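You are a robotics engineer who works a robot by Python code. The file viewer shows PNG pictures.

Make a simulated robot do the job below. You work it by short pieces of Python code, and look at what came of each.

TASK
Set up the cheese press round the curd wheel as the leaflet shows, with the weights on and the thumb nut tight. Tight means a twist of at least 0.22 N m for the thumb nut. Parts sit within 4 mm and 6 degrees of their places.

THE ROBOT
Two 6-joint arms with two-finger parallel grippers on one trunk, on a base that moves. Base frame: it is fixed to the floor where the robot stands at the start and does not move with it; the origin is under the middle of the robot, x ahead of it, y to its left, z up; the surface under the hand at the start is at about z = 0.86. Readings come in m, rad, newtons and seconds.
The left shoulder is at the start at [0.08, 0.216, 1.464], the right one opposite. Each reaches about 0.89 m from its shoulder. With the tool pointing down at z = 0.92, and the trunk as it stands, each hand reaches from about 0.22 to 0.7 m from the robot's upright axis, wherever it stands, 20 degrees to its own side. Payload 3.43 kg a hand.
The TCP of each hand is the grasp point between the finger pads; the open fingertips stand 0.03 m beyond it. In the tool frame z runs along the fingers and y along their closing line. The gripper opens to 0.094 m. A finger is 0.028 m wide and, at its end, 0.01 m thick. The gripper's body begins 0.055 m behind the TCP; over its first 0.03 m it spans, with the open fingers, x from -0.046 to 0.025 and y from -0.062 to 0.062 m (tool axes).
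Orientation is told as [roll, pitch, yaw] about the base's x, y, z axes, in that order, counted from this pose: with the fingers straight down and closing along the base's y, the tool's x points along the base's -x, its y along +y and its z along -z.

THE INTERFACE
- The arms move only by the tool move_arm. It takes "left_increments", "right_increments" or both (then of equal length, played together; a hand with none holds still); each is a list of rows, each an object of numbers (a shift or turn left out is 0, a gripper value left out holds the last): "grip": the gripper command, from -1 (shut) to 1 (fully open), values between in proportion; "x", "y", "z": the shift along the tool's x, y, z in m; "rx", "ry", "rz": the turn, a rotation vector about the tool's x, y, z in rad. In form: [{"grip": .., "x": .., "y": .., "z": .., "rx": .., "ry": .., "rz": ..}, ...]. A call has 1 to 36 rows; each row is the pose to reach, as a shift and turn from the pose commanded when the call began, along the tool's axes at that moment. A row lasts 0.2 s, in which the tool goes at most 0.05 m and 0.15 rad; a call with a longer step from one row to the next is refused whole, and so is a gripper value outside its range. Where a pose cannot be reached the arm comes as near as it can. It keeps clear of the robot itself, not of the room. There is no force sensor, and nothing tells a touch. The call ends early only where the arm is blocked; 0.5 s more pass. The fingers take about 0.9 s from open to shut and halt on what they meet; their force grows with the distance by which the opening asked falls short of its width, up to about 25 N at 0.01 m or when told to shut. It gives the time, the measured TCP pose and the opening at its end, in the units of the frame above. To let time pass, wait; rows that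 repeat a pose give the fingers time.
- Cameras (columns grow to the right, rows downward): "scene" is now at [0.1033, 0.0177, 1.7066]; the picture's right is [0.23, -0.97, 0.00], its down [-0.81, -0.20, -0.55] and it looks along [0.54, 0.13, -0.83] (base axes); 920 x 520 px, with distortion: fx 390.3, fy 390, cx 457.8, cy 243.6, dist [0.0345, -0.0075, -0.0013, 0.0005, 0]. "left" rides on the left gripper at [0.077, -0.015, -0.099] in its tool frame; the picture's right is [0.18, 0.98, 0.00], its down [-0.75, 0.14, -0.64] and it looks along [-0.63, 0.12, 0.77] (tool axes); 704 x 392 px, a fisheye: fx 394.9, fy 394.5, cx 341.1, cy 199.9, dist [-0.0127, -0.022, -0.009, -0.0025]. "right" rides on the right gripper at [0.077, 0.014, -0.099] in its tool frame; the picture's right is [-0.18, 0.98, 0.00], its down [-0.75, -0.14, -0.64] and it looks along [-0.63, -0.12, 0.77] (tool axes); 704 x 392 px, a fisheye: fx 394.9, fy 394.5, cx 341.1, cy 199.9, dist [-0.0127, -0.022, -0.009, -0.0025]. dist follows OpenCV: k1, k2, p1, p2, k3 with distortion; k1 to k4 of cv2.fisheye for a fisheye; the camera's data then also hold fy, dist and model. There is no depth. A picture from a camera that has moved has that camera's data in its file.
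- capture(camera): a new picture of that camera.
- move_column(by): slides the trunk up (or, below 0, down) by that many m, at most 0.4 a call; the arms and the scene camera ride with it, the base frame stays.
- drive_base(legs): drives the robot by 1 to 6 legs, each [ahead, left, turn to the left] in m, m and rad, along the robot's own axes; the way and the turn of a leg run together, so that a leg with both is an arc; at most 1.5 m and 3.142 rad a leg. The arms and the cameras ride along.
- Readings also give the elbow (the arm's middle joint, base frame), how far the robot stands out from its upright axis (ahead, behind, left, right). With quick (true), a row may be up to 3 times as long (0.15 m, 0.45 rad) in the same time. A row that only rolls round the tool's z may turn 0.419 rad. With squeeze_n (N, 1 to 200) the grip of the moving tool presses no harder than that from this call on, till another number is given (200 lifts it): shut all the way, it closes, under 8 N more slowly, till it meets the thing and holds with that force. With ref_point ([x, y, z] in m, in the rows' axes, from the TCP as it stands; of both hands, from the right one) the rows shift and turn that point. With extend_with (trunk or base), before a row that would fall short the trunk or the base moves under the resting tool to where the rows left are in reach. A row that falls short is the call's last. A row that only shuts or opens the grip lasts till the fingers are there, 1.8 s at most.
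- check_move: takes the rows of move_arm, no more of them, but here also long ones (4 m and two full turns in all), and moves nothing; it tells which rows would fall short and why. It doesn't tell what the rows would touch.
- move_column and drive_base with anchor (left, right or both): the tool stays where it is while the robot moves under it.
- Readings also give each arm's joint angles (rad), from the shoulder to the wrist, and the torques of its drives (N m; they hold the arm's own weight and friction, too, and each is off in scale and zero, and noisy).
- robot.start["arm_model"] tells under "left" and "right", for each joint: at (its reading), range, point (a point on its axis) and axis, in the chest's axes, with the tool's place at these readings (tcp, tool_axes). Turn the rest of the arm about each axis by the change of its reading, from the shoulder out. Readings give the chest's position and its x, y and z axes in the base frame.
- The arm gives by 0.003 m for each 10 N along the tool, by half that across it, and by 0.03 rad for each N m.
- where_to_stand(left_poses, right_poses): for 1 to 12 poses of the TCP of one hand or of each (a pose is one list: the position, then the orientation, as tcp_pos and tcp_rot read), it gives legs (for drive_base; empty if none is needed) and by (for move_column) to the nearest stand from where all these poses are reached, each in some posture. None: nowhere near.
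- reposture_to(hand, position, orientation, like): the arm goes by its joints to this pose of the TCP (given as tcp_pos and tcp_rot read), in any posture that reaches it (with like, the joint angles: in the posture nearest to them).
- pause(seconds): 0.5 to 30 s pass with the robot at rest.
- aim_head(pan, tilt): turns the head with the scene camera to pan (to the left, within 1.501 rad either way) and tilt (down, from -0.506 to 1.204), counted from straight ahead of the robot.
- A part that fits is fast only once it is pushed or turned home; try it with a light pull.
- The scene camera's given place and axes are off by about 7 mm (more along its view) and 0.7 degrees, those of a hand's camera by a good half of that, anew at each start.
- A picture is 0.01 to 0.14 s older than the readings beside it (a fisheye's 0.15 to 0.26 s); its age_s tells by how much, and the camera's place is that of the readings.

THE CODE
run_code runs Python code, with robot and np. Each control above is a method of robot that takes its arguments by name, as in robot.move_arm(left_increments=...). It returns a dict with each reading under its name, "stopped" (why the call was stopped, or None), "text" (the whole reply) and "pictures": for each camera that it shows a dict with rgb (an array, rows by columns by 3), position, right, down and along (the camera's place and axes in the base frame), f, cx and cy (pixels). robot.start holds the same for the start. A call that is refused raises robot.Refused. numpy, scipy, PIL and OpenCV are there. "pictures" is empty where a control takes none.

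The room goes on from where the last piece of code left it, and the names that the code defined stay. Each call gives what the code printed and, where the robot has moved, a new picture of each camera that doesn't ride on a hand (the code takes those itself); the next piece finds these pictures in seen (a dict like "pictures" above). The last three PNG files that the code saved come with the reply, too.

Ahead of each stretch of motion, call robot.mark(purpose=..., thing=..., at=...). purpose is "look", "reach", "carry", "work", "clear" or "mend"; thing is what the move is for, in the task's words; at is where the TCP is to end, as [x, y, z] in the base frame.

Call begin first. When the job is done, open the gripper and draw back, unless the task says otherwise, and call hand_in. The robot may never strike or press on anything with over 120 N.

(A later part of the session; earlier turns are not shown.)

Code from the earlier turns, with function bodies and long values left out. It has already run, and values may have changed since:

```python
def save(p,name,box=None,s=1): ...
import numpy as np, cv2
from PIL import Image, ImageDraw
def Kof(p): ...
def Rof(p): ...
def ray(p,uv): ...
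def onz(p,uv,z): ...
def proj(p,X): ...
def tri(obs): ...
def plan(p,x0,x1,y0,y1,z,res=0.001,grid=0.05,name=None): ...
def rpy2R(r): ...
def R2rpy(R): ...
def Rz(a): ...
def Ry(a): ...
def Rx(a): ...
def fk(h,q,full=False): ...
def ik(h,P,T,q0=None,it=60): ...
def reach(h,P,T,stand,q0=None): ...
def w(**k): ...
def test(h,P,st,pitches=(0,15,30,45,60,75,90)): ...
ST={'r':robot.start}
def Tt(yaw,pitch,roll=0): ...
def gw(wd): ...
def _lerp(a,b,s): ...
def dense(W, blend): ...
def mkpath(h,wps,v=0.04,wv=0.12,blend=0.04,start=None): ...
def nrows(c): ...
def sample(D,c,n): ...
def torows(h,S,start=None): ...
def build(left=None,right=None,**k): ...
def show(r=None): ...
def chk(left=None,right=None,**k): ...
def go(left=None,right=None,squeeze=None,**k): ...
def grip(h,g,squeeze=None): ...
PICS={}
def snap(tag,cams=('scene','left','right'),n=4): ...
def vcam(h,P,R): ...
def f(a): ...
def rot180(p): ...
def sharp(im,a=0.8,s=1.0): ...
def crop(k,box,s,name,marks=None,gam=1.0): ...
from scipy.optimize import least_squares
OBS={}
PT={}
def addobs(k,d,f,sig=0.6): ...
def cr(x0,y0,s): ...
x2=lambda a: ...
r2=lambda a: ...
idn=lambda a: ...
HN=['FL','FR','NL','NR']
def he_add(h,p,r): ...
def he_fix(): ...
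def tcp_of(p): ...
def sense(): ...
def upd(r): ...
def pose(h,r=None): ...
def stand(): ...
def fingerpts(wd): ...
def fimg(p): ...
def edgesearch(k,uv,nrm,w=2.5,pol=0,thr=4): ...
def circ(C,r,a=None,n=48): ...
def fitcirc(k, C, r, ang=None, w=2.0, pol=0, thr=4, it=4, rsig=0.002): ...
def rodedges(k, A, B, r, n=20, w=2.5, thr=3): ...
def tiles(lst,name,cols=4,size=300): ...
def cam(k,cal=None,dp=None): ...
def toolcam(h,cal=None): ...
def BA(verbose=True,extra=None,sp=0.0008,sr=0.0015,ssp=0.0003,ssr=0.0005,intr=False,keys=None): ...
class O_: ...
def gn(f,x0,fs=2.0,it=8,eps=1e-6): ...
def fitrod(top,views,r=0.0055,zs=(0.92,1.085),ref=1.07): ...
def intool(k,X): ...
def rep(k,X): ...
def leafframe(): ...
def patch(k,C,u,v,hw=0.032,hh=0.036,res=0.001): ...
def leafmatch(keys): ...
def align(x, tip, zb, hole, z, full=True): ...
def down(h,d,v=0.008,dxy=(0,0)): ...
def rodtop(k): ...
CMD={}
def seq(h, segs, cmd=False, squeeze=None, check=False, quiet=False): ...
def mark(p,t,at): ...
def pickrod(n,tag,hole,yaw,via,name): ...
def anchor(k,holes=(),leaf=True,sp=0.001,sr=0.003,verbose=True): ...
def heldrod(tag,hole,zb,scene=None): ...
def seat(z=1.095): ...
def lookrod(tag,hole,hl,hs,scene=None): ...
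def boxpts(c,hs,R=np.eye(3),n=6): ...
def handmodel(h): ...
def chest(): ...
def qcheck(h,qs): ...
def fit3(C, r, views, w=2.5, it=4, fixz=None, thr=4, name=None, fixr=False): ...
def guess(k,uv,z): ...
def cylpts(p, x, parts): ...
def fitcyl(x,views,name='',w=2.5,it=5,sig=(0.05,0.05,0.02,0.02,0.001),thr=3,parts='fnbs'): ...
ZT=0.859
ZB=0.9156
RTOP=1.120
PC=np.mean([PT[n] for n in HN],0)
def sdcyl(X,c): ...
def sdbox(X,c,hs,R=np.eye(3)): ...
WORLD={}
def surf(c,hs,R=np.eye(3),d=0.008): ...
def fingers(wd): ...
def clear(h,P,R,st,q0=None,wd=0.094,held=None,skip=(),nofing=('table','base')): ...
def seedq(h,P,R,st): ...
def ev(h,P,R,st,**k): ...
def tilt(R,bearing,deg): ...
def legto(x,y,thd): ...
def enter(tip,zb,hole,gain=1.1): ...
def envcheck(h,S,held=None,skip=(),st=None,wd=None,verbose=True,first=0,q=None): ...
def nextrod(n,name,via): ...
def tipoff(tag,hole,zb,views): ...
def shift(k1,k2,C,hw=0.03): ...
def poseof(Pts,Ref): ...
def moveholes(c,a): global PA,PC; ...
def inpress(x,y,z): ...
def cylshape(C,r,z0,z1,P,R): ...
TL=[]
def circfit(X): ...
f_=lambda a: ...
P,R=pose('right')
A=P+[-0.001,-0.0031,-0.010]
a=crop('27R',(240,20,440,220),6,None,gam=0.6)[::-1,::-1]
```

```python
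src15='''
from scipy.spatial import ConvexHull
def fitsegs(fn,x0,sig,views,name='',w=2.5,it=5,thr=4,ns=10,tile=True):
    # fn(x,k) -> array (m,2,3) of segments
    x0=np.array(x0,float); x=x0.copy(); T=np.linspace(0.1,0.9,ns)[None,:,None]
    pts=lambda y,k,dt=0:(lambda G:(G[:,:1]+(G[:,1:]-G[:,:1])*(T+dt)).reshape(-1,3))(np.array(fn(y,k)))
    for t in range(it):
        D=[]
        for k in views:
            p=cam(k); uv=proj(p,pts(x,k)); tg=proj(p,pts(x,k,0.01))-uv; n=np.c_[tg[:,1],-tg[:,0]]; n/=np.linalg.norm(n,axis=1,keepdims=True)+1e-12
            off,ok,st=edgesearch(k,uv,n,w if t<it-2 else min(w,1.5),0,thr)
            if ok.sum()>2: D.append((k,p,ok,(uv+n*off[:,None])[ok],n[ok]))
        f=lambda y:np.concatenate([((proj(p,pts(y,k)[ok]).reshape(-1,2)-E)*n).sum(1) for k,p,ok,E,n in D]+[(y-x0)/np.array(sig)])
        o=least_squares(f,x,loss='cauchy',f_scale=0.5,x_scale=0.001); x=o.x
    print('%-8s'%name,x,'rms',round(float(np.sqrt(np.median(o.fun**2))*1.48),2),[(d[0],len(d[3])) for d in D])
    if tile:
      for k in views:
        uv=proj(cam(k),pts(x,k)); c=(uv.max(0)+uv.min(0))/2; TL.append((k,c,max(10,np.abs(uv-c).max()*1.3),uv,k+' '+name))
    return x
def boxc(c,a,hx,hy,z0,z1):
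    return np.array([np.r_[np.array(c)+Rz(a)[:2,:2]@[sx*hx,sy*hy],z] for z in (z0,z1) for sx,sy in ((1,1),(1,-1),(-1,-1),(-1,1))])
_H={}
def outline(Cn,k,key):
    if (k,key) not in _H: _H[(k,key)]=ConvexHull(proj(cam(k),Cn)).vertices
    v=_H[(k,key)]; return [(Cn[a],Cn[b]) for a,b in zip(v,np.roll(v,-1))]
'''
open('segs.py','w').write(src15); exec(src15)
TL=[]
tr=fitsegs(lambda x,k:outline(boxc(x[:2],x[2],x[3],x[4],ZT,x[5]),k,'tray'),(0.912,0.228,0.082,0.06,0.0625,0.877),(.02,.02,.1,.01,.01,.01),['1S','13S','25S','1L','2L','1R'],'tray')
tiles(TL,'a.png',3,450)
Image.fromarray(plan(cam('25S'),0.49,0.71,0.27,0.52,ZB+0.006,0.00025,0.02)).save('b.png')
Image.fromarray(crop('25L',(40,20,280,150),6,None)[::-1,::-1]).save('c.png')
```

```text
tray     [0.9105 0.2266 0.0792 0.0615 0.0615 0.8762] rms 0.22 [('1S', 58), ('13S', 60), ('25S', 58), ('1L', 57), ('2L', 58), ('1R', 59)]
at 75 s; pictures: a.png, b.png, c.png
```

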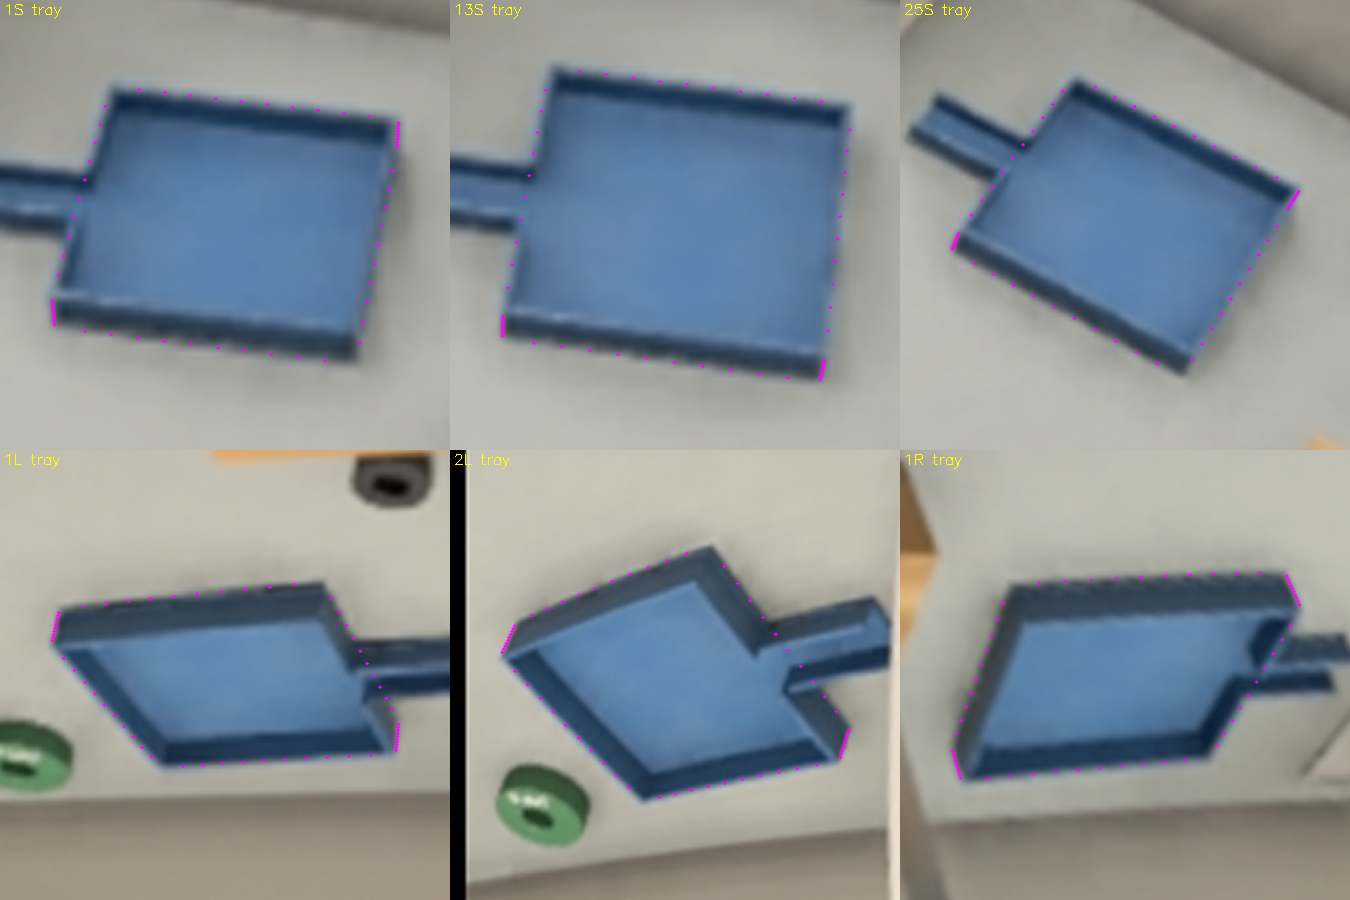

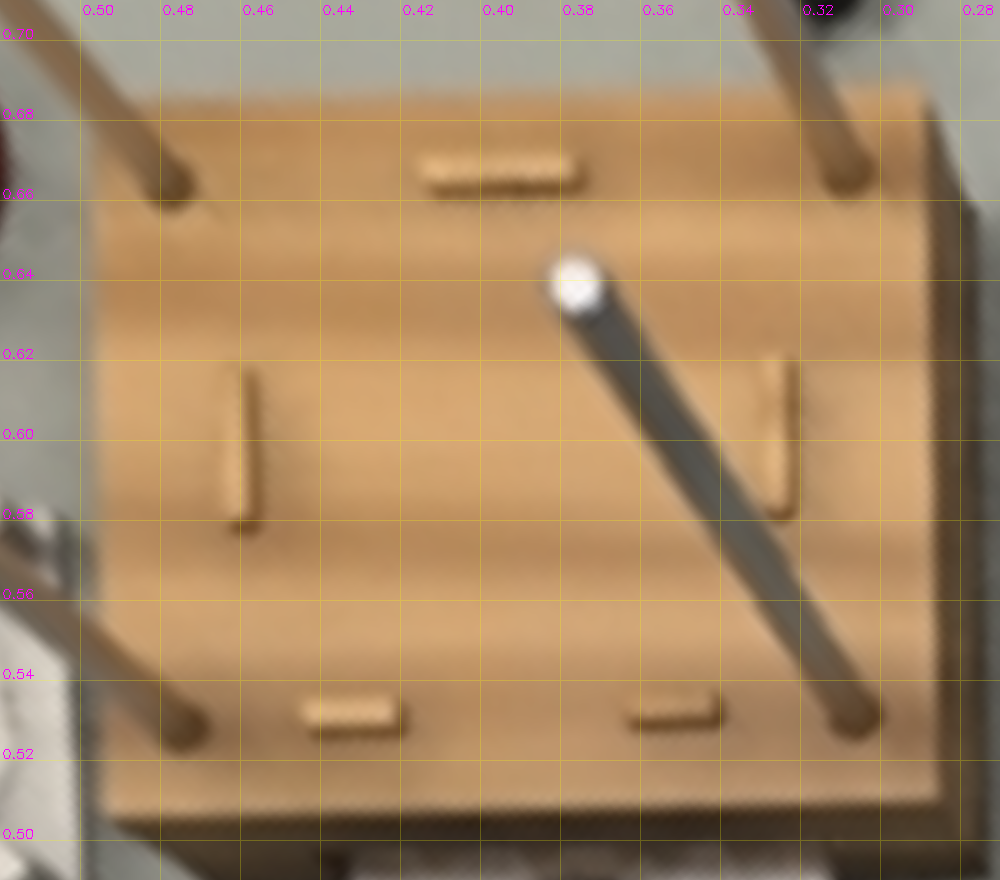

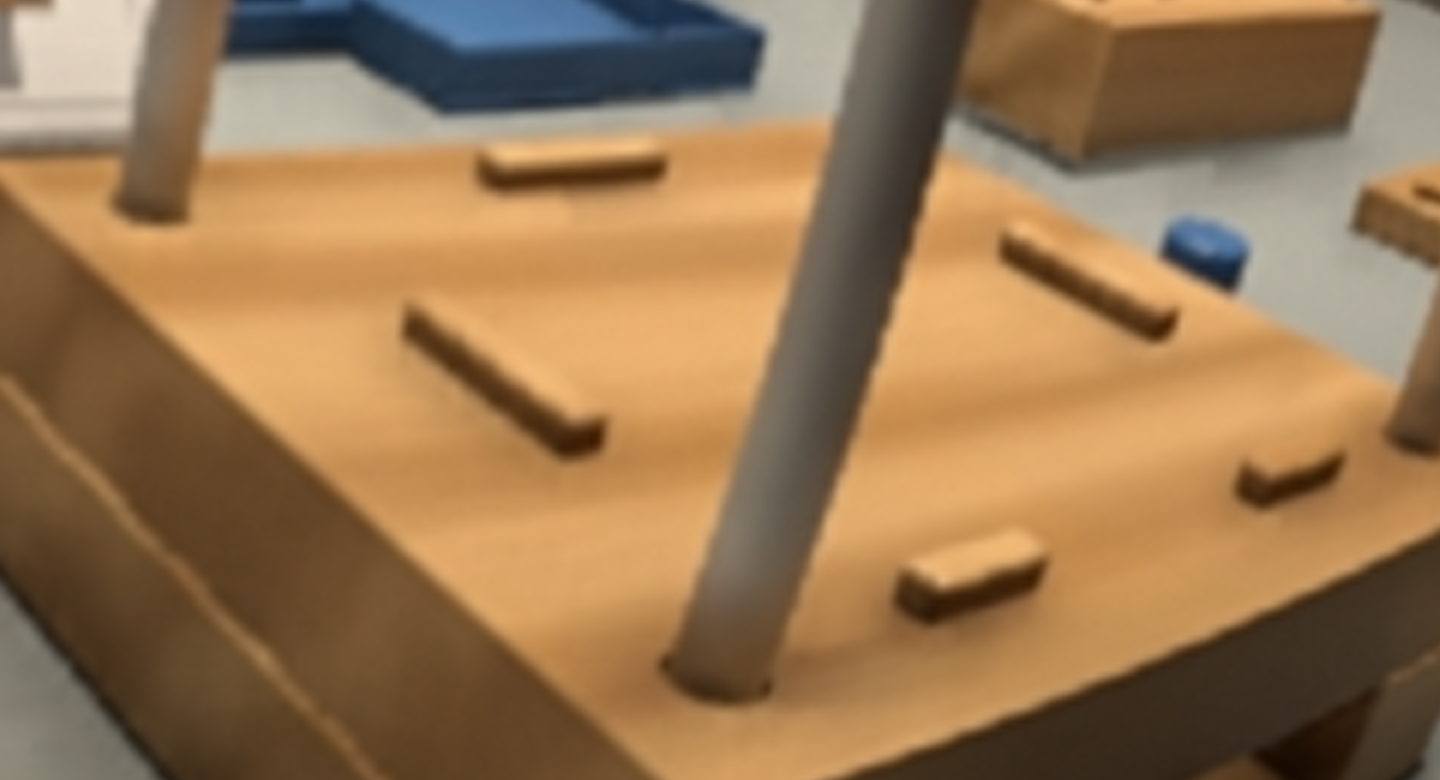

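```python
moveholes(np.array([0.600,0.3935]),0.020)
WORLD['cup']=('c',(0.476,0.3905,0.907,0.0247,0.862)); WORLD['tray']=('b',np.r_[tr[:2],0.868],np.array([0.0615,0.0615,0.009]),Rz(tr[2]))
Gt=np.r_[tr[:2]+Rz(tr[2])[:2,:2]@[-0.060,0],ZT+0.007+0.03]; TT=Tt(-90+np.degrees(tr[2]),0); print(Gt)
Pl,Rl=pose('left'); st=stand()
for z in (1.294,1.31,1.509):
    o=clear('left',Pl,Rl,(*st[:3],z),ST['r']['left_joint angles'],wd=0.005); print(z,o)
    o=ev('right',Gt,TT,(*st[:3],z),wd=0.03,skip=('tray',)); print('  ',o)
P,R=pose('right'); Pc,Rc=CMD['right']; Pu=np.r_[Pc[:2],Pc[2]+0.004]
segs=[('p',[(Pu,Rc)],dict(v=0.02)),('g',gw(0.068)),('p',[(Pu+[-0.003,0,0.06],Rc),((0.445,0.29,1.0),Tt(5,4),gw(0.05)),((0.56,0.17,1.04),Tt(-20,8),gw(0.04)),(Gt+[0,0,0.205],TT,gw(0.026))],dict(blend=[0.025,0.06,0.1]))]
S=seq('right',segs,cmd=True,check=True); c=envcheck('right',S,first=3)
```

```text
[0.8507 0.2218 0.896 ]
1.294 {'q': array([ 0.5079,  0.5444,  0.    ,  1.7247,  0.7699, -2.0023, -0.9864]), 'e': np.float64(1.430919891041674e-05), 'mg': np.float64(0.004831441074938159), 'clr': np.float64(0.10104710672902174), 'who': 'plate:fing/held', 'selfok': np.True_, 'yaw': np.float64(29.10152984986187)}
   {'q': array([-0.0698,  0.9751,  0.    ,  0.6471, -0.0001, -1.6223,  2.0405]), 'e': np.float64(4.6462513851397125e-05), 'mg': np.float64(0.3848179100127396), 'clr': np.float64(0.05473450659132047), 'who': 'leaflet:hand', 'selfok': np.True_, 'yaw': np.float64(3.9972775614246068), 'ok': np.True_}
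1.31 {'q': array([ 0.5079,  0.521 ,  0.    ,  1.7078,  0.7575, -1.9731, -1.0169]), 'e': np.float64(7.721677472824152e-06), 'mg': np.float64(0.03402695643164266), 'clr': np.float64(0.10104710672902174), 'who': 'plate:fing/held', 'selfok': np.True_, 'yaw': np.float64(29.101450681346257)}
   {'q': array([-0.0698,  0.9854,  0.    ,  0.5762, -0.0001, -1.5616,  2.0405]), 'e': np.float64(0.00011428694524991835), 'mg': np.float64(0.44550632105613674), 'clr': np.float64(0.05473450659132047), 'who': 'leaflet:hand', 'selfok': np.True_, 'yaw': np.float64(3.9971736194981187), 'ok': np.True_}
1.509 {'q': array([ 0.5079,  0.3734,  0.    ,  1.2943,  0.6847, -1.5467, -1.3912]), 'e': np.float64(2.8625331701302186e-05), 'mg': np.float64(0.4604793575865562), 'clr': np.float64(0.10104710672902174), 'who': 'plate:fing/held', 'selfok': np.True_, 'yaw': np.float64(29.10056812467643)}
   {'q': array([-0.0697,  0.9838,  0.    ,  0.0349, -0.0001, -1.0027,  2.0406]), 'e': np.float64(0.07628715749245887), 'mg': np.float64(0.0), 'clr': np.float64(0.05473450659132047), 'who': 'leaflet:hand', 'selfok': np.True_, 'yaw': np.float64(3.996047745879018), 'ok': np.False_}
21 rows: right hand would fall short: row 9, 10, 11, 12, 13, 14, 15, 16 (row 9: joint 5 at its end (1 is at the shoulder); short by 0.02 m and 0.052 rad; another posture of the arm reaches the last pose; with extend_with the robot looks for a place from which the rows are in reach)
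clearance -19 7 10 37 29 28 21 18! 35! 46! 58! 44! 51! 58! 40! 46! 63 96 116 133 137 min 18.2 ('rNR:hand', 7)
at 75 s; pictures: scene
```

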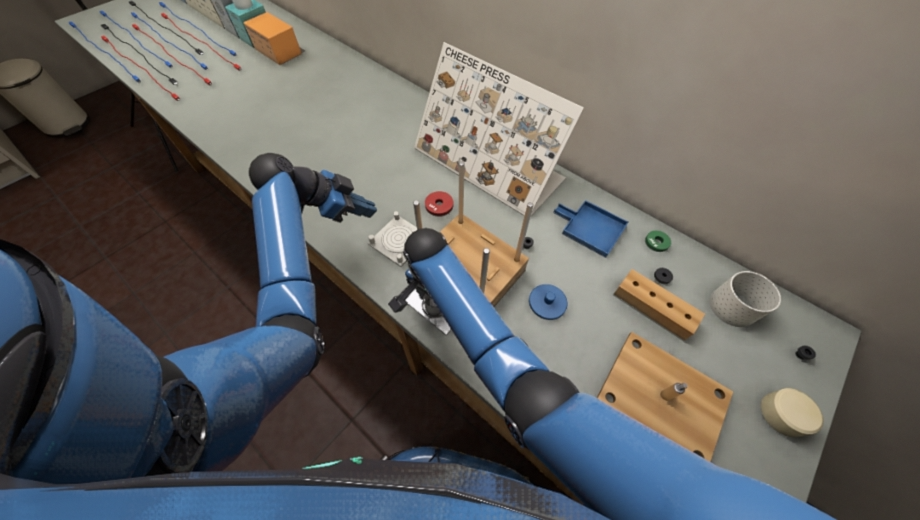

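```python
segs=[('p',[(Pu,Rc)],dict(v=0.02)),('g',gw(0.068)),('p',[(Pu+[-0.003,0,0.06],Rc),((0.445,0.28,0.99),tilt(Tt(5,0),70,8),gw(0.05)),((0.57,0.17,1.01),tilt(Tt(-22,0),45,14),gw(0.04)),((0.74,0.19,1.05),tilt(Tt(-60,0),35,8),gw(0.03)),(Gt+[0,0,0.182],TT,gw(0.026))],dict(blend=[0.025,0.06,0.1,0.1]))]
S=seq('right',segs,cmd=True,check=True); c=envcheck('right',S,first=3)
if c>0.012:
    mark('reach','drip tray',Gt); seq('right',segs,cmd=True)
    snap('28')
    r=upd(robot.move_column(by=-0.14,anchor='left')); show()
    snap('29'); save(rot180(PICS['29R']),'b.png',s=2); save(PICS['28S'],'a.png',(380,150,680,360),4)
```

```text
21 rows: every row is in reach
clearance -19 7 10 36 24 27 29 28 46 59 74 58 58 69 44 43 57 88 117 131 127 min 21.8 ('rNR:hand', 5)
right 21 rows t 79.8 at [0.8538 0.224  1.0745] err mm [ 3.1  2.2 -3.5] rot mrad [-1.   7.8  3.2] w 0.0266 tq [-0.43, 22.62, -0.53, 7.28, -0.06, 0.0, -0.07] chest z 1.4633
t 82.6 stopped None chest [0.1362, 0.0439, 1.3257]
  left [0.4963, 0.6232, 1.0216] [0.002, -0.695, -0.43] w 0.0055 q [0.506, 0.499, 0.0, 1.689, 0.745, -1.943, -1.045] elb [0.2197, 0.441, 1.0258] tq [0.54, 16.14, 0.26, 6.84, 0.71, 0.38, 0.03]
  right [0.8524, 0.2245, 0.9362] [-0.006, -0.001, -1.487] w 0.0266 q [-0.072, 0.991, 0.0, 0.642, 0.003, -1.641, 2.035] elb [0.5806, 0.0576, 1.159] tq [0.0, 22.3, -0.26, 7.04, 0.0, -0.01, -0.05]
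at 83 s; pictures: scene, b.png, a.png
```

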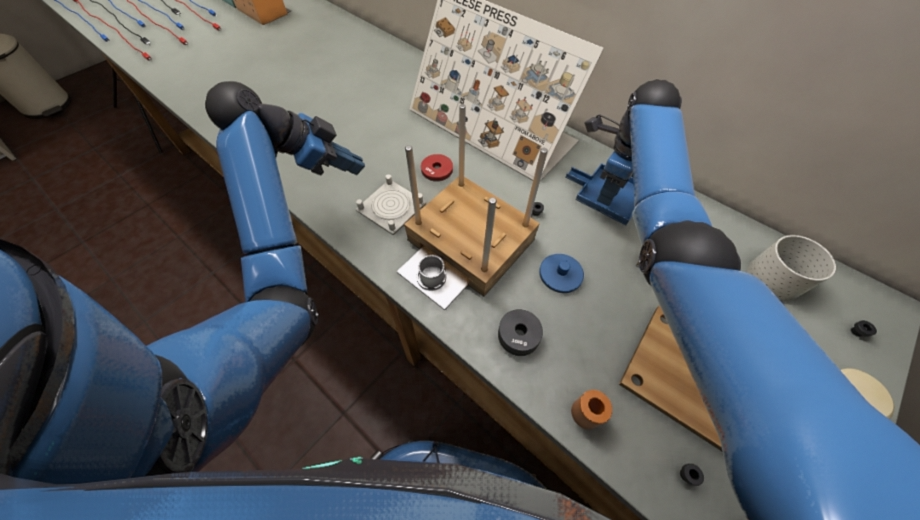

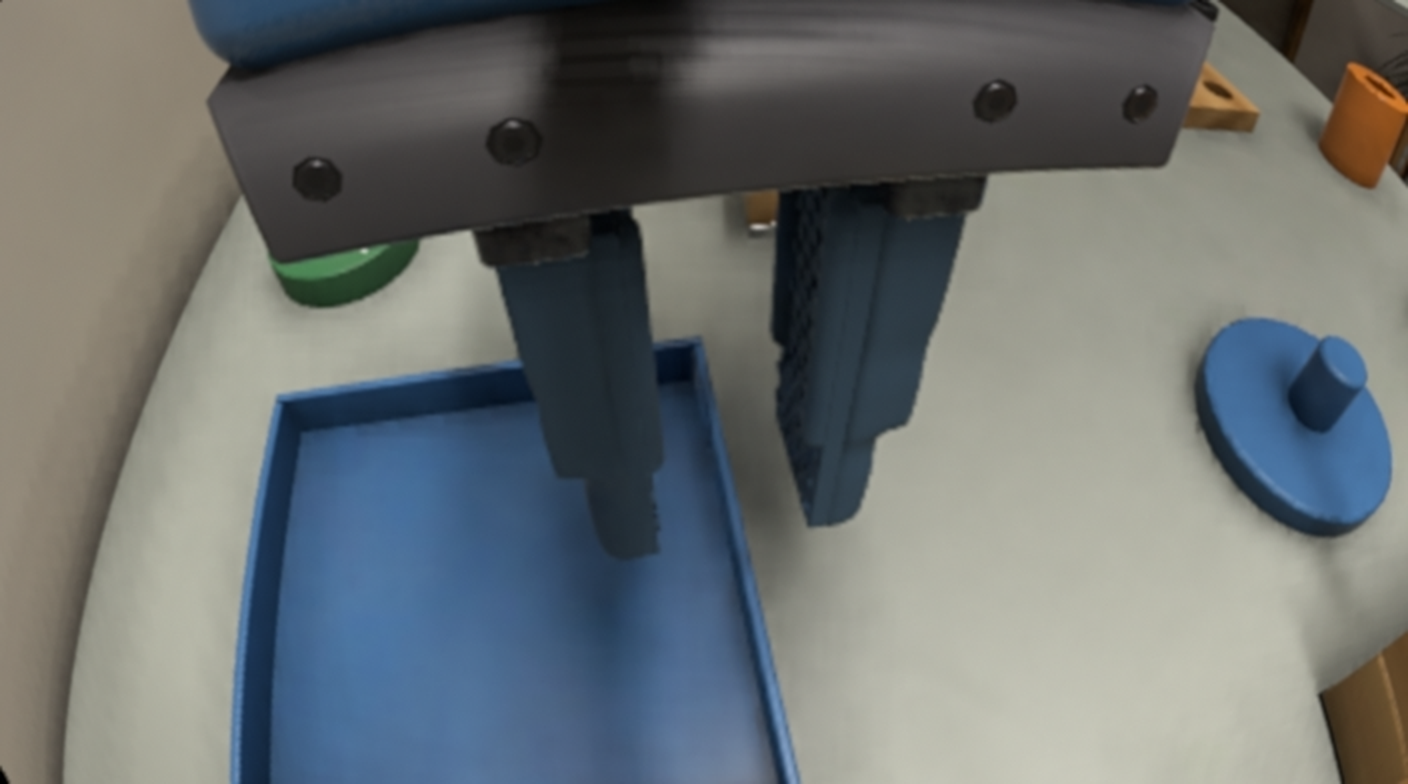

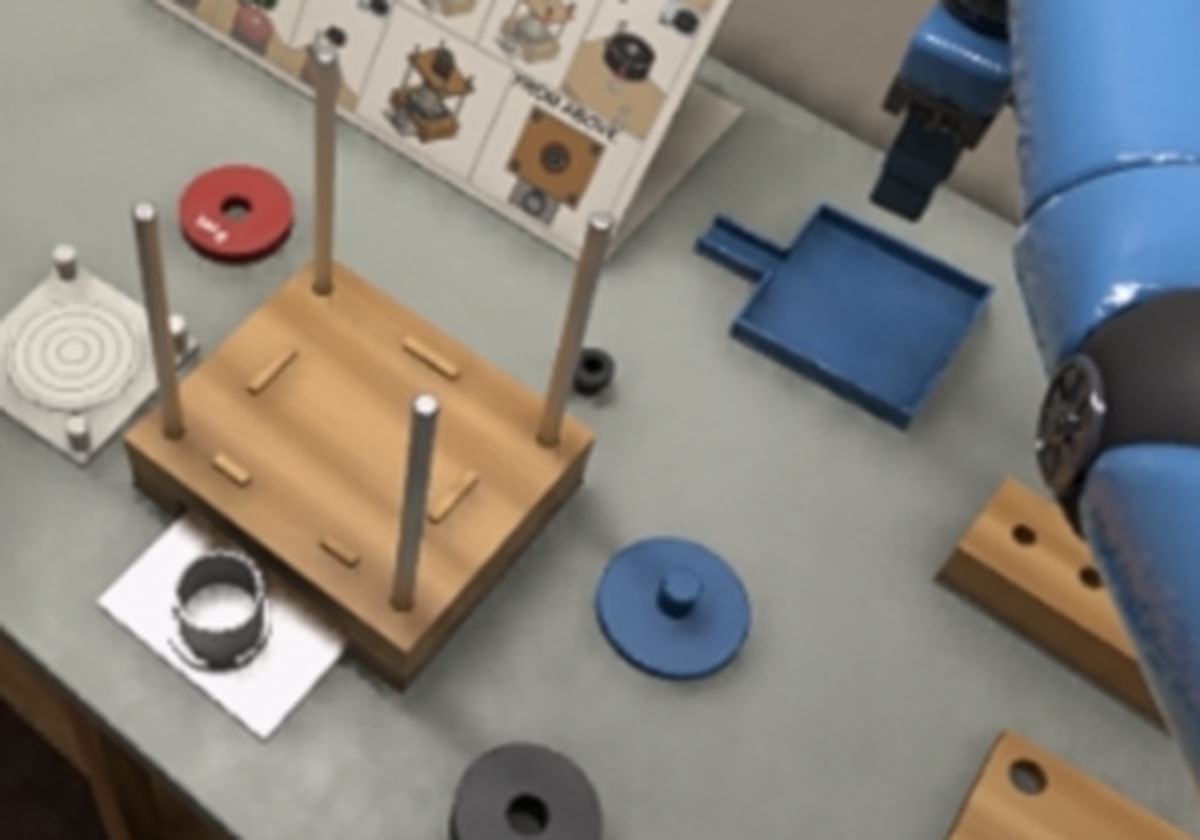

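```python
TL=[]
def trayrim(x,k):
    Cn=boxc(x[:2],x[2],0.0615,0.0615,ZT,x[3])[4:]; return [(Cn[0],Cn[1]),(Cn[1],Cn[2]),(Cn[2],Cn[3])]
t2=fitsegs(trayrim,(*tr[:3],0.8762),(.02,.02,.1,.003),['29R'],'tray',w=5,ns=20); tiles(TL,'a.png',1,700)
Gt2=np.r_[t2[:2]+Rz(t2[2])[:2,:2]@[-0.060,0],t2[3]-0.0172+0.0068+0.03]; print(Gt2,pose('right')[0])
anchor('28S'); anchor('29S'); anchor('29L')
RODP={}
for n in HN:
    RODP[n],info=fitrod(np.r_[PT[n+'2'][:2],1.1],[('25S',(0.93,1.11),.4),('28S',(0.93,1.11),.4),('29S',(0.93,1.11),.4),('29L',(0.925,1.03),.4),('25L',(0.925,1.03),.4)],r=0.00575,ref=ZB); print(n,RODP[n],'top',RODP[n][:2]+RODP[n][2:]*0.204,info)
```

```text
tray     [0.9115 0.224  0.0758 0.8723] rms 0.14 [('29R', 53)]
[0.8517 0.2195 0.8919] [0.8544 0.2244 0.9367]
28S anchored on 18 [] [ 0.   0.1  0.1 -0.3  0.2  0.1] res px 0.05
29S anchored on 16 [] [ 0.1  0.1  0.1 -0.4  0.2  0.1] res px 0.04
29L anchored on 6 [] [ 0.5  0.1  1.  -0.7  1.1 -1. ] res px 0.08
FL [0.6669 0.4801 0.0001 0.002 ] top [0.6669 0.4805] {'25S': (17, 0.11, 10.8), '28S': (17, 0.12, 10.8), '29S': (14, -0.11, 11.3), '29L': (18, -0.04, 11.4), '25L': (15, -0.0, 11.5)}
Traceback (most recent call last):
  File "code77", line 10, in <module>
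    RODP[n],info=fitrod(np.r_[PT[n+'2'][:2],1.1],[('25S',(0.93,1.11),.4),('28S',(0.93,1.11),.4),('29S',(0.93,1.11),.4),('29L',(0.925,1.03),.4),('25L',(0.925,1.03),.4)],r=0.00575,ref=ZB); print(n,RODP[n],'top',RODP[n][:2]+RODP[n][2:]*0.204,info)
                 ~~~~~~^^^^^^^^^^^^^^^^^^^^^^^^^^^^^^^^^^^^^^^^^^^^^^^^^^^^^^^^^^^^^^^^^^^^^^^^^^^^^^^^^^^^^^^^^^^^^^^^^^^^^^^^^^^^^^^^^^^^^^^^^^^^^^^^^^^^^^^^^^^^^^^^^^^^^^^^^^^^^^^^^^
  File "code23", line 13, in fitrod
    x=x+np.linalg.lstsq(np.vstack(A),np.concatenate(b),rcond=None)[0]
                        ~~~~~~~~~^^^
ValueError: need at least one array to concatenate
at 83 s; pictures: a.png
```

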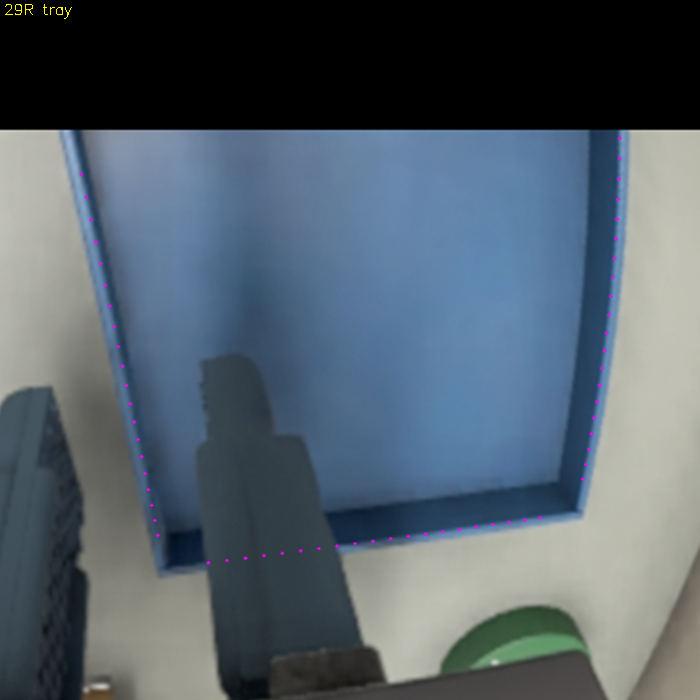

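```python
def trayrim(x,k):
    Cn=boxc(x[:2],x[2],x[4],x[4],ZT,x[3])[4:]; return [(Cn[0],Cn[1]),(Cn[1],Cn[2]),(Cn[2],Cn[3])]
t2=fitsegs(trayrim,(*tr[:3],0.8762,0.0595),(.02,.02,.1,.0001,0.003),['29R'],'tray',w=3,ns=20)
Gt2=np.r_[t2[:2]+Rz(t2[2])[:2,:2]@[-0.0605,0],0.896]; print(Gt2)
TT=Tt(-90+np.degrees(t2[2]),0)
seq('right',[('p',[(Gt2+[0,0,0.02],TT),(Gt2,TT)],dict(v=0.02,blend=0.01)),('w',1)])
snap('30',('right',)); save(rot180(PICS['30R']),'b.png',s=2)
```

```text
tray     [0.9104 0.226  0.0758 0.8762 0.06  ] rms 0.13 [('29R', 53)]
[0.85   0.2214 0.896 ]
right 5 rows t 83.9 at [0.8498 0.2204 0.8952] err mm [-0.3 -1.  -0.8] rot mrad [ 5.9 -0.5  1.1] w 0.0266 tq [-0.26, 22.03, -0.38, 7.05, -0.01, 0.06, -0.02] chest z 1.3257
at 84 s; pictures: scene, b.png
```

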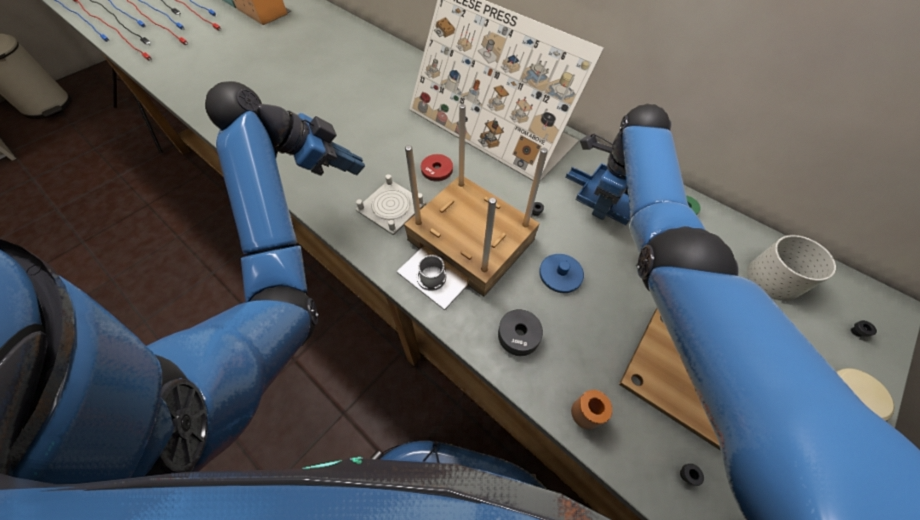

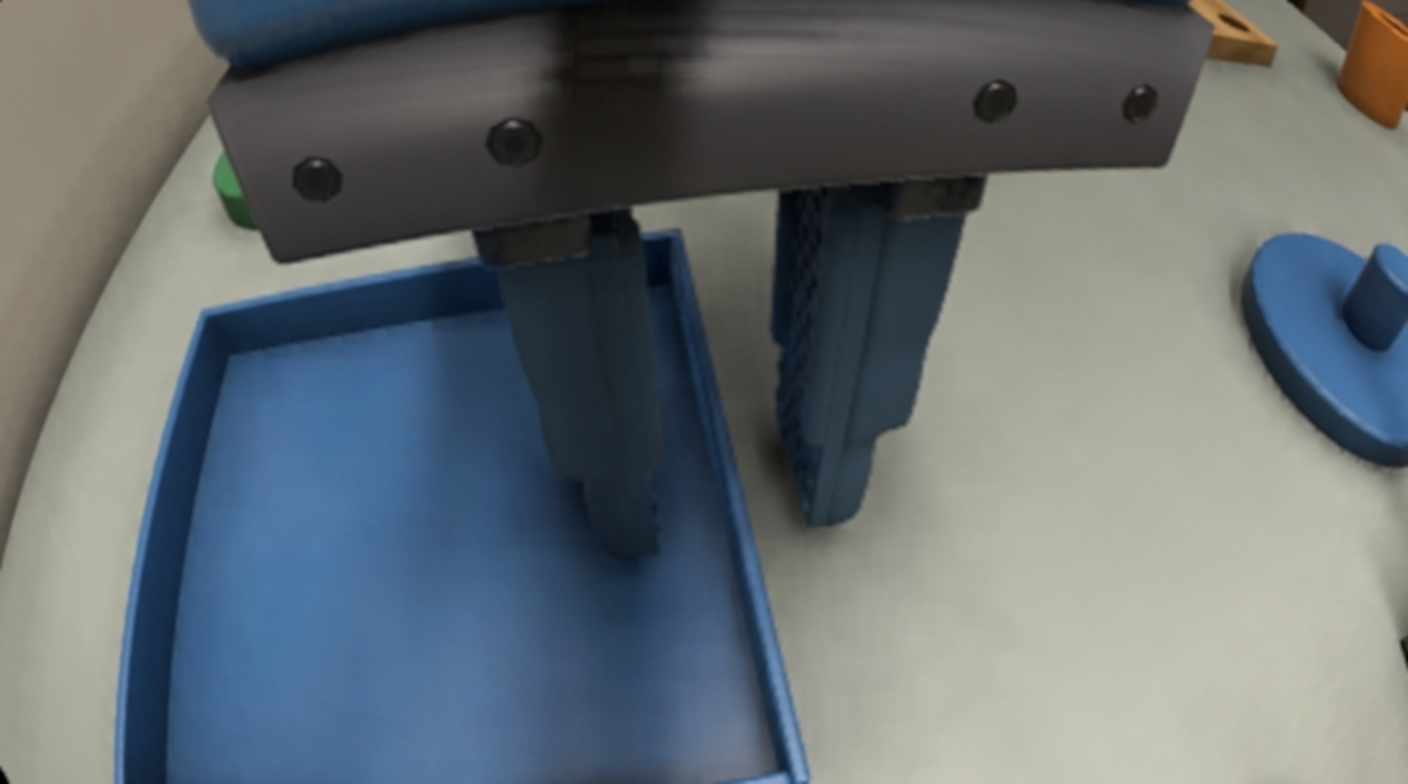

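```python
seq('right',[('g',-1)],cmd=True,squeeze=200)
snap('31',('right',))
mark('carry','drip tray',(0.601,0.3335,0.953))
Pc,Rc=CMD['right']; seq('right',[('p',[(Pc+[0,0,0.025],Rc)],dict(v=0.015))],cmd=True)
snap('32'); save(rot180(PICS['31R']),'a.png',s=2); save(rot180(PICS['32R']),'b.png',s=2)
```

```text
right 1 rows t 84.7 at [0.8501 0.2206 0.8949] err mm [ 0.1 -0.8 -1.1] rot mrad [ 5.8 -0.6  1.1] w 0.0023 tq [-0.13, 22.38, -0.26, 6.82, -0.04, -0.01, -0.01] chest z 1.3257
right 3 rows t 85.7 at [0.8498 0.2203 0.9196] err mm [-0.2 -1.1 -1.4] rot mrad [ 5.1  2.3 -0.1] w 0.0023 tq [-0.07, 23.5, -0.29, 6.91, -0.04, 0.19, -0.05] chest z 1.3256
at 86 s; pictures: scene, a.png, b.png
```

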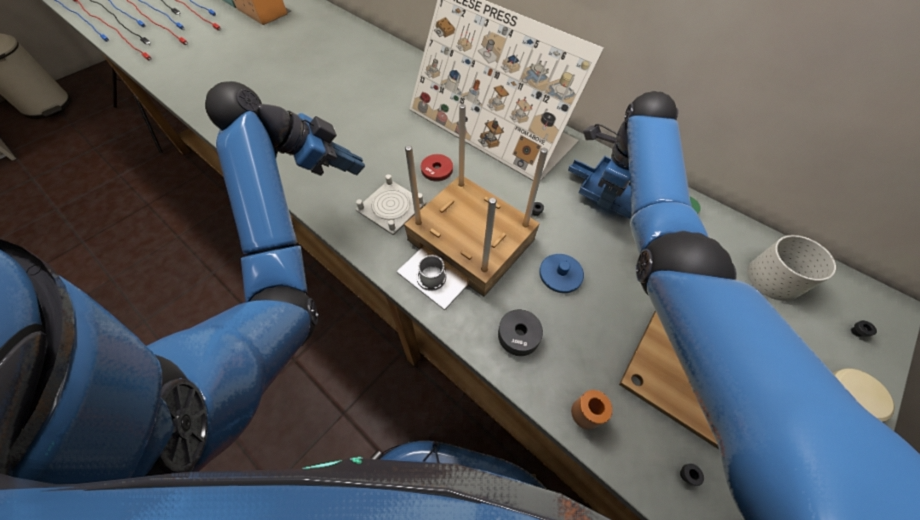

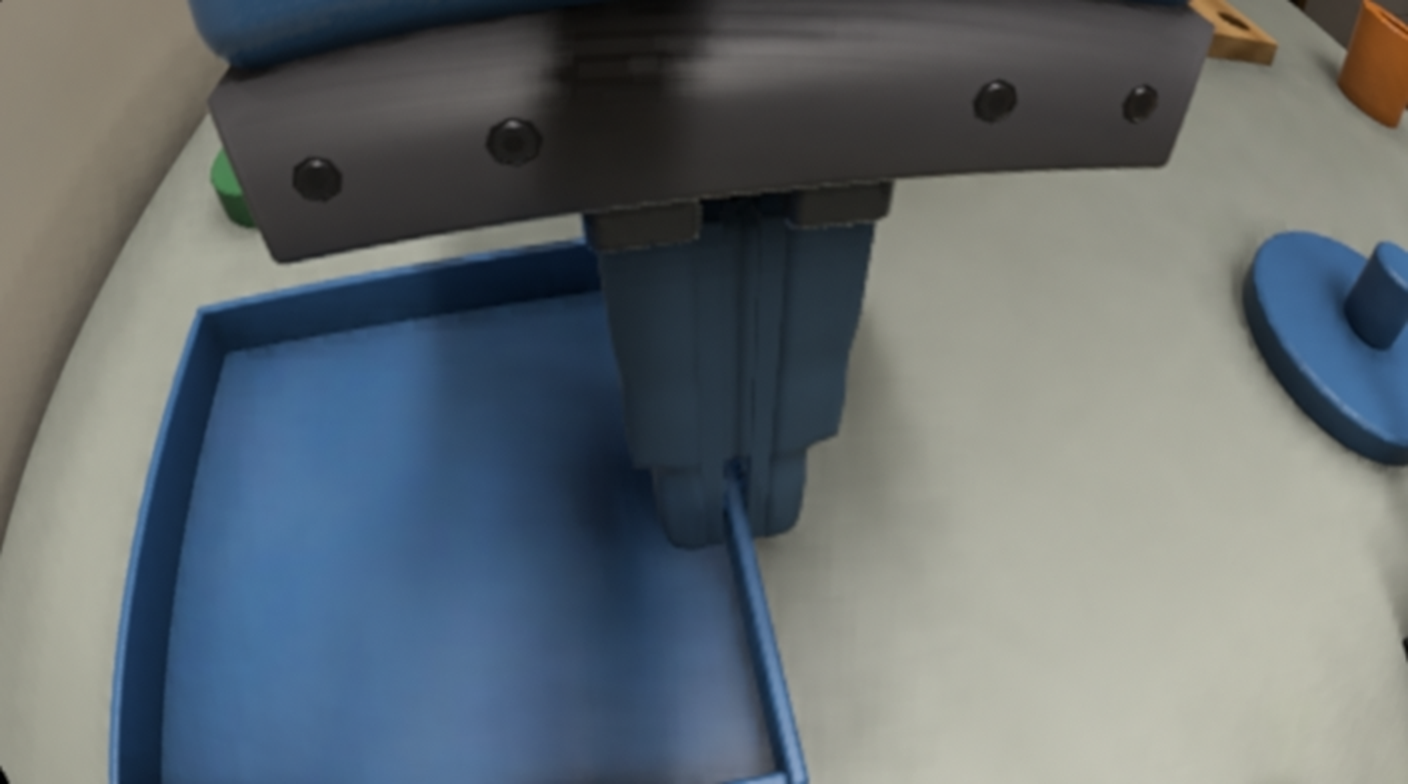

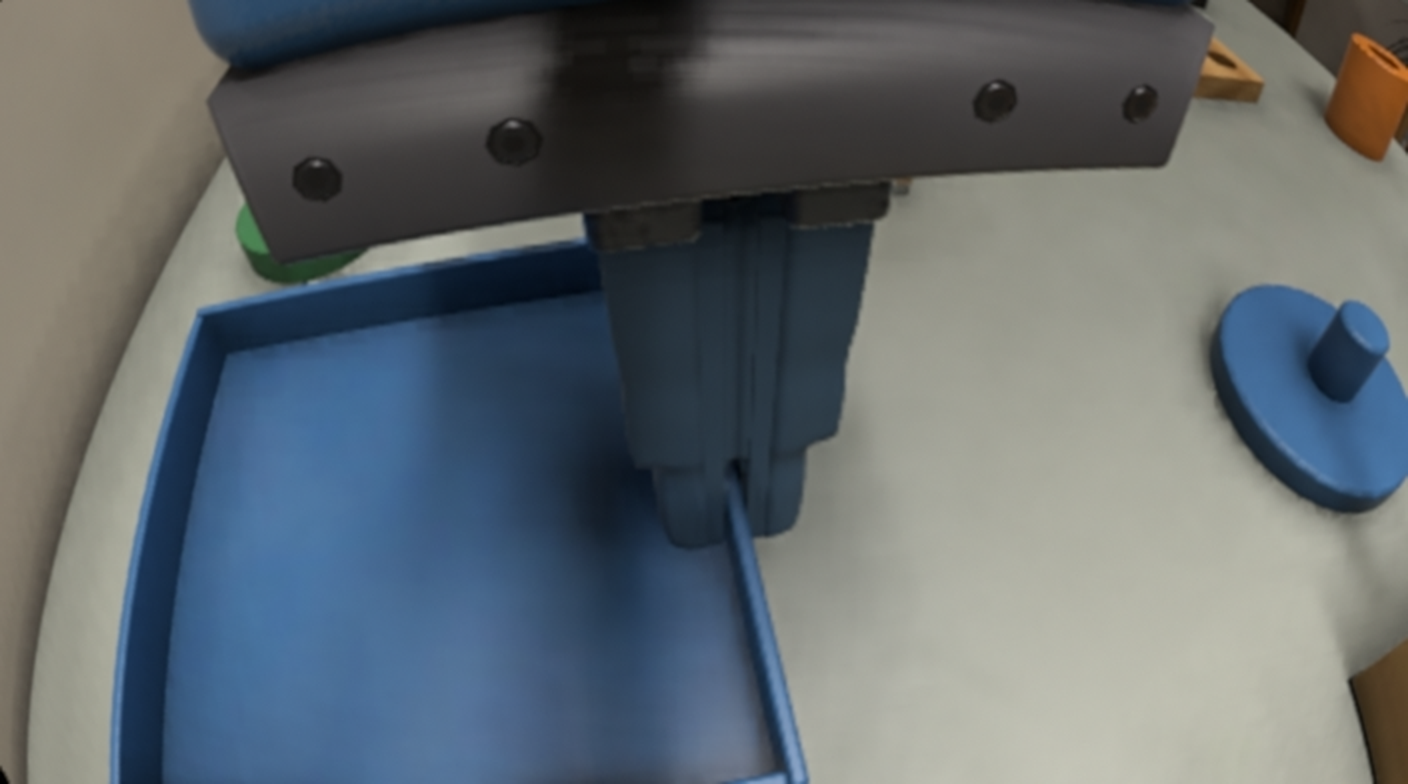

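```python
def fitrod2(base,top,views,r=0.00575):
    x=np.r_[base[:2],(np.array(top[:2])-base[:2])/0.204]; x0=x.copy()
    for t in range(3):
        A=[np.diag([1/0.001,1/0.001,1/0.03,1/0.03])];b=[(x0-x)*np.diag(A[0])];info={}
        for k,(z0,z1),sg in views:
            pt=lambda z:np.array([x[0]+x[2]*(z-ZB),x[1]+x[3]*(z-ZB),z])
            e=rodedges(k,pt(z0),pt(z1),r if k[-1]!='S' else r-0.0002,n=40,w=2.5 if t==0 else 1.8)
            if len(e['X'])<5: continue
            dist=np.linalg.norm(e['X']-cam(k)['position'],axis=1); wgt=1/(dist/395*sg*np.sqrt(len(dist))/2)
            A.append(np.c_[e['s'][:,:2],e['s'][:,:2]*(e['X'][:,2:]-ZB)]*wgt[:,None]); b.append(e['mid']*wgt); info[k]=(len(dist),round(float(np.median(e['mid']))*1000,1))
        x=x+np.linalg.lstsq(np.vstack(A),np.concatenate(b),rcond=None)[0]
    return x,info
def brighttop(k,X,rad=5):
    uv=proj(cam(k),X); im=PICS[k]['rgb'].astype(float).min(2); u,v=np.round(uv).astype(int); sub=im[v-rad:v+rad+1,u-rad:u+rad+1]
    ww=np.clip(sub-(sub.max()-45),0,None); g=np.mgrid[-rad:rad+1,-rad:rad+1]; return np.array([u+(g[1]*ww).sum()/ww.sum(),v+(g[0]*ww).sum()/ww.sum()])
f_=cr(380,150,4); TOP={}
for n,uv in dict(FL=(324,53),FR=(600,222),NL=(144,211),NR=(425,404)).items():
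    TOP[n]=onz(cam('28S'),f_(np.array(uv,float))-0.375,RTOP-0.0005)
    RODP[n],info=fitrod2(PT[n+'2'],TOP[n],[('28S',(0.93,1.11),.3),('29S',(0.93,1.11),.3),('29L',(0.925,1.03 if n!='NR' else 1.1),.4),('26R',(0.92,0.94),.6)])
    print(n,RODP[n],'top',RODP[n][:2]+RODP[n][2:]*0.204,TOP[n],info)
t3=fitsegs(trayrim,(*t2[:3],0.8762+0.0247,0.06),(.02,.02,.1,.001,0.0003),['32R'],'tray',w=3,ns=20)
P,R=pose('right'); Ttr=(R.T@(np.r_[t3[:2],t3[3]-0.0172]-P),R.T@Rz(t3[2]+np.pi/2-np.pi)); print(Ttr)
```

```text
FL [0.6667 0.4801 0.0023 0.0016] top [0.6671 0.4804] [0.6644 0.4797 1.1195] {'28S': (34, 0.1), '29S': (31, -0.1), '29L': (34, -0.0)}
FR [ 0.6697  0.3098 -0.0148 -0.0053] top [0.6667 0.3087] [0.6666 0.3088 1.1195] {'28S': (33, 0.1), '29S': (34, -0.1)}
NL [ 0.5307  0.4775 -0.0017  0.0026] top [0.5303 0.4781] [0.529  0.4758 1.1195] {'28S': (29, -0.1), '29S': (34, -0.1), '29L': (39, -0.0)}
NR [0.5334 0.3066 0.0129 0.0132] top [0.5361 0.3093] [0.5324 0.307  1.1195] {'28S': (38, 0.0), '29S': (38, -0.2), '29L': (15, -0.1), '26R': (22, 0.1)}
tray     [0.9104 0.2253 0.0789 0.9007 0.06  ] rms 0.15 [('32R', 46)]
(array([0.0001, 0.0609, 0.036 ]), array([[-1.    ,  0.0032,  0.0053],
       [ 0.0032,  1.    , -0.0019],
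       [-0.0053, -0.0019, -1.    ]]))
at 86 s; pictures: none, as the robot has not moved
```

```python
for n in HN:
    x=RODP[n]; WORLD['r'+n]=('c',(*(x[:2]+x[2:]*0.13),RTOP,0.0075,ZB))
del WORLD['tray']
held=np.r_[surf((0,0.0609,0.0275),(0.0615,0.0615,0.0085),d=0.012),surf((0.087,0.0609,0.030),(0.027,0.014,0.006))]
TS=Tt(np.degrees(PA)+0.1,0); Gs=PC-TS@Ttr[0]; print(Gs)
up=0.18; st=stand(); st2=(*st[:3],st[3]+up); P,R=pose('right'); P2=P+[0,0,up]
wps=[((0.78,0.235,1.168),tilt(Tt(-62,0),38,9)),((0.68,0.29,1.178),tilt(Tt(-22,0),48,19)),(np.r_[Gs[:2]+[-0.003,-0.002],1.176],tilt(TS,56,19)),(np.r_[Gs[:2],1.085],TS),(Gs+[0,0,0.013],TS)]
opt=dict(blend=[0.06,0.06,0.02,0.02])
D,c=mkpath('right',wps,start=(P2,R),**opt); S=sample(D,c,nrows(c))
cl=envcheck('right',S,held=held,st=st2,wd=0.003,q=ST['r']['right_joint angles'])
```

```text
[0.6015 0.3327 0.9516]
clearance 49 64 77 86 65 44 26 17 18 19 22 25 32 22 15 16 15 11 11 11 min 10.8 ('rFR:hand', 17)
at 86 s; pictures: none, as the robot has not moved
```

```python
r=upd(robot.move_column(by=up,anchor='left')); show()
segs=[('p',wps[:3],dict(blend=[0.06,0.06])),('p',wps[3:],dict(v=0.025,wv=0.09,blend=0.02)),('w',1)]
S=seq('right',segs,check=True); cl=envcheck('right',S,held=held,wd=0.003)
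if cl>0.008:
    seq('right',segs); snap('33'); save(rot180(PICS['33L']),'a.png',s=2); save(rot180(PICS['33R']),'b.png',s=2)
```

```text
t 89.0 stopped None chest [0.1362, 0.044, 1.5034]
  left [0.4948, 0.6233, 1.0203] [0.0, -0.695, -0.43] w 0.0055 q [0.508, 0.374, 0.0, 1.311, 0.684, -1.557, -1.379] elb [0.2014, 0.4116, 1.1798] tq [-0.06, 15.45, 0.26, 7.83, 0.7, 0.19, 0.04]
  right [0.8488, 0.2225, 1.099] [-0.001, 0.005, -1.494] w 0.0023 q [-0.068, 0.958, 0.0, 0.667, 0.005, -1.623, 2.042] elb [0.5785, 0.0569, 1.3241] tq [-0.11, 22.61, -0.48, 7.27, -0.03, 0.0, -0.04]
26 rows: every row is in reach
clearance 48 64 74 90 69 49 31 18 17 19 21 23 28 30 28 24 15 15 16 15 11 11 11 11 11 11 min 10.8 ('rFR:hand', 21)
right 26 rows t 94.3 at [0.6027 0.3335 0.964 ] err mm [ 1.3  0.9 -0.6] rot mrad [ 0.5 -7.6 -0.4] w 0.0023 tq [-0.02, 17.25, -0.11, 7.49, 0.01, 0.1, -0.03] chest z 1.5034
at 94 s; pictures: scene, a.png, b.png
```

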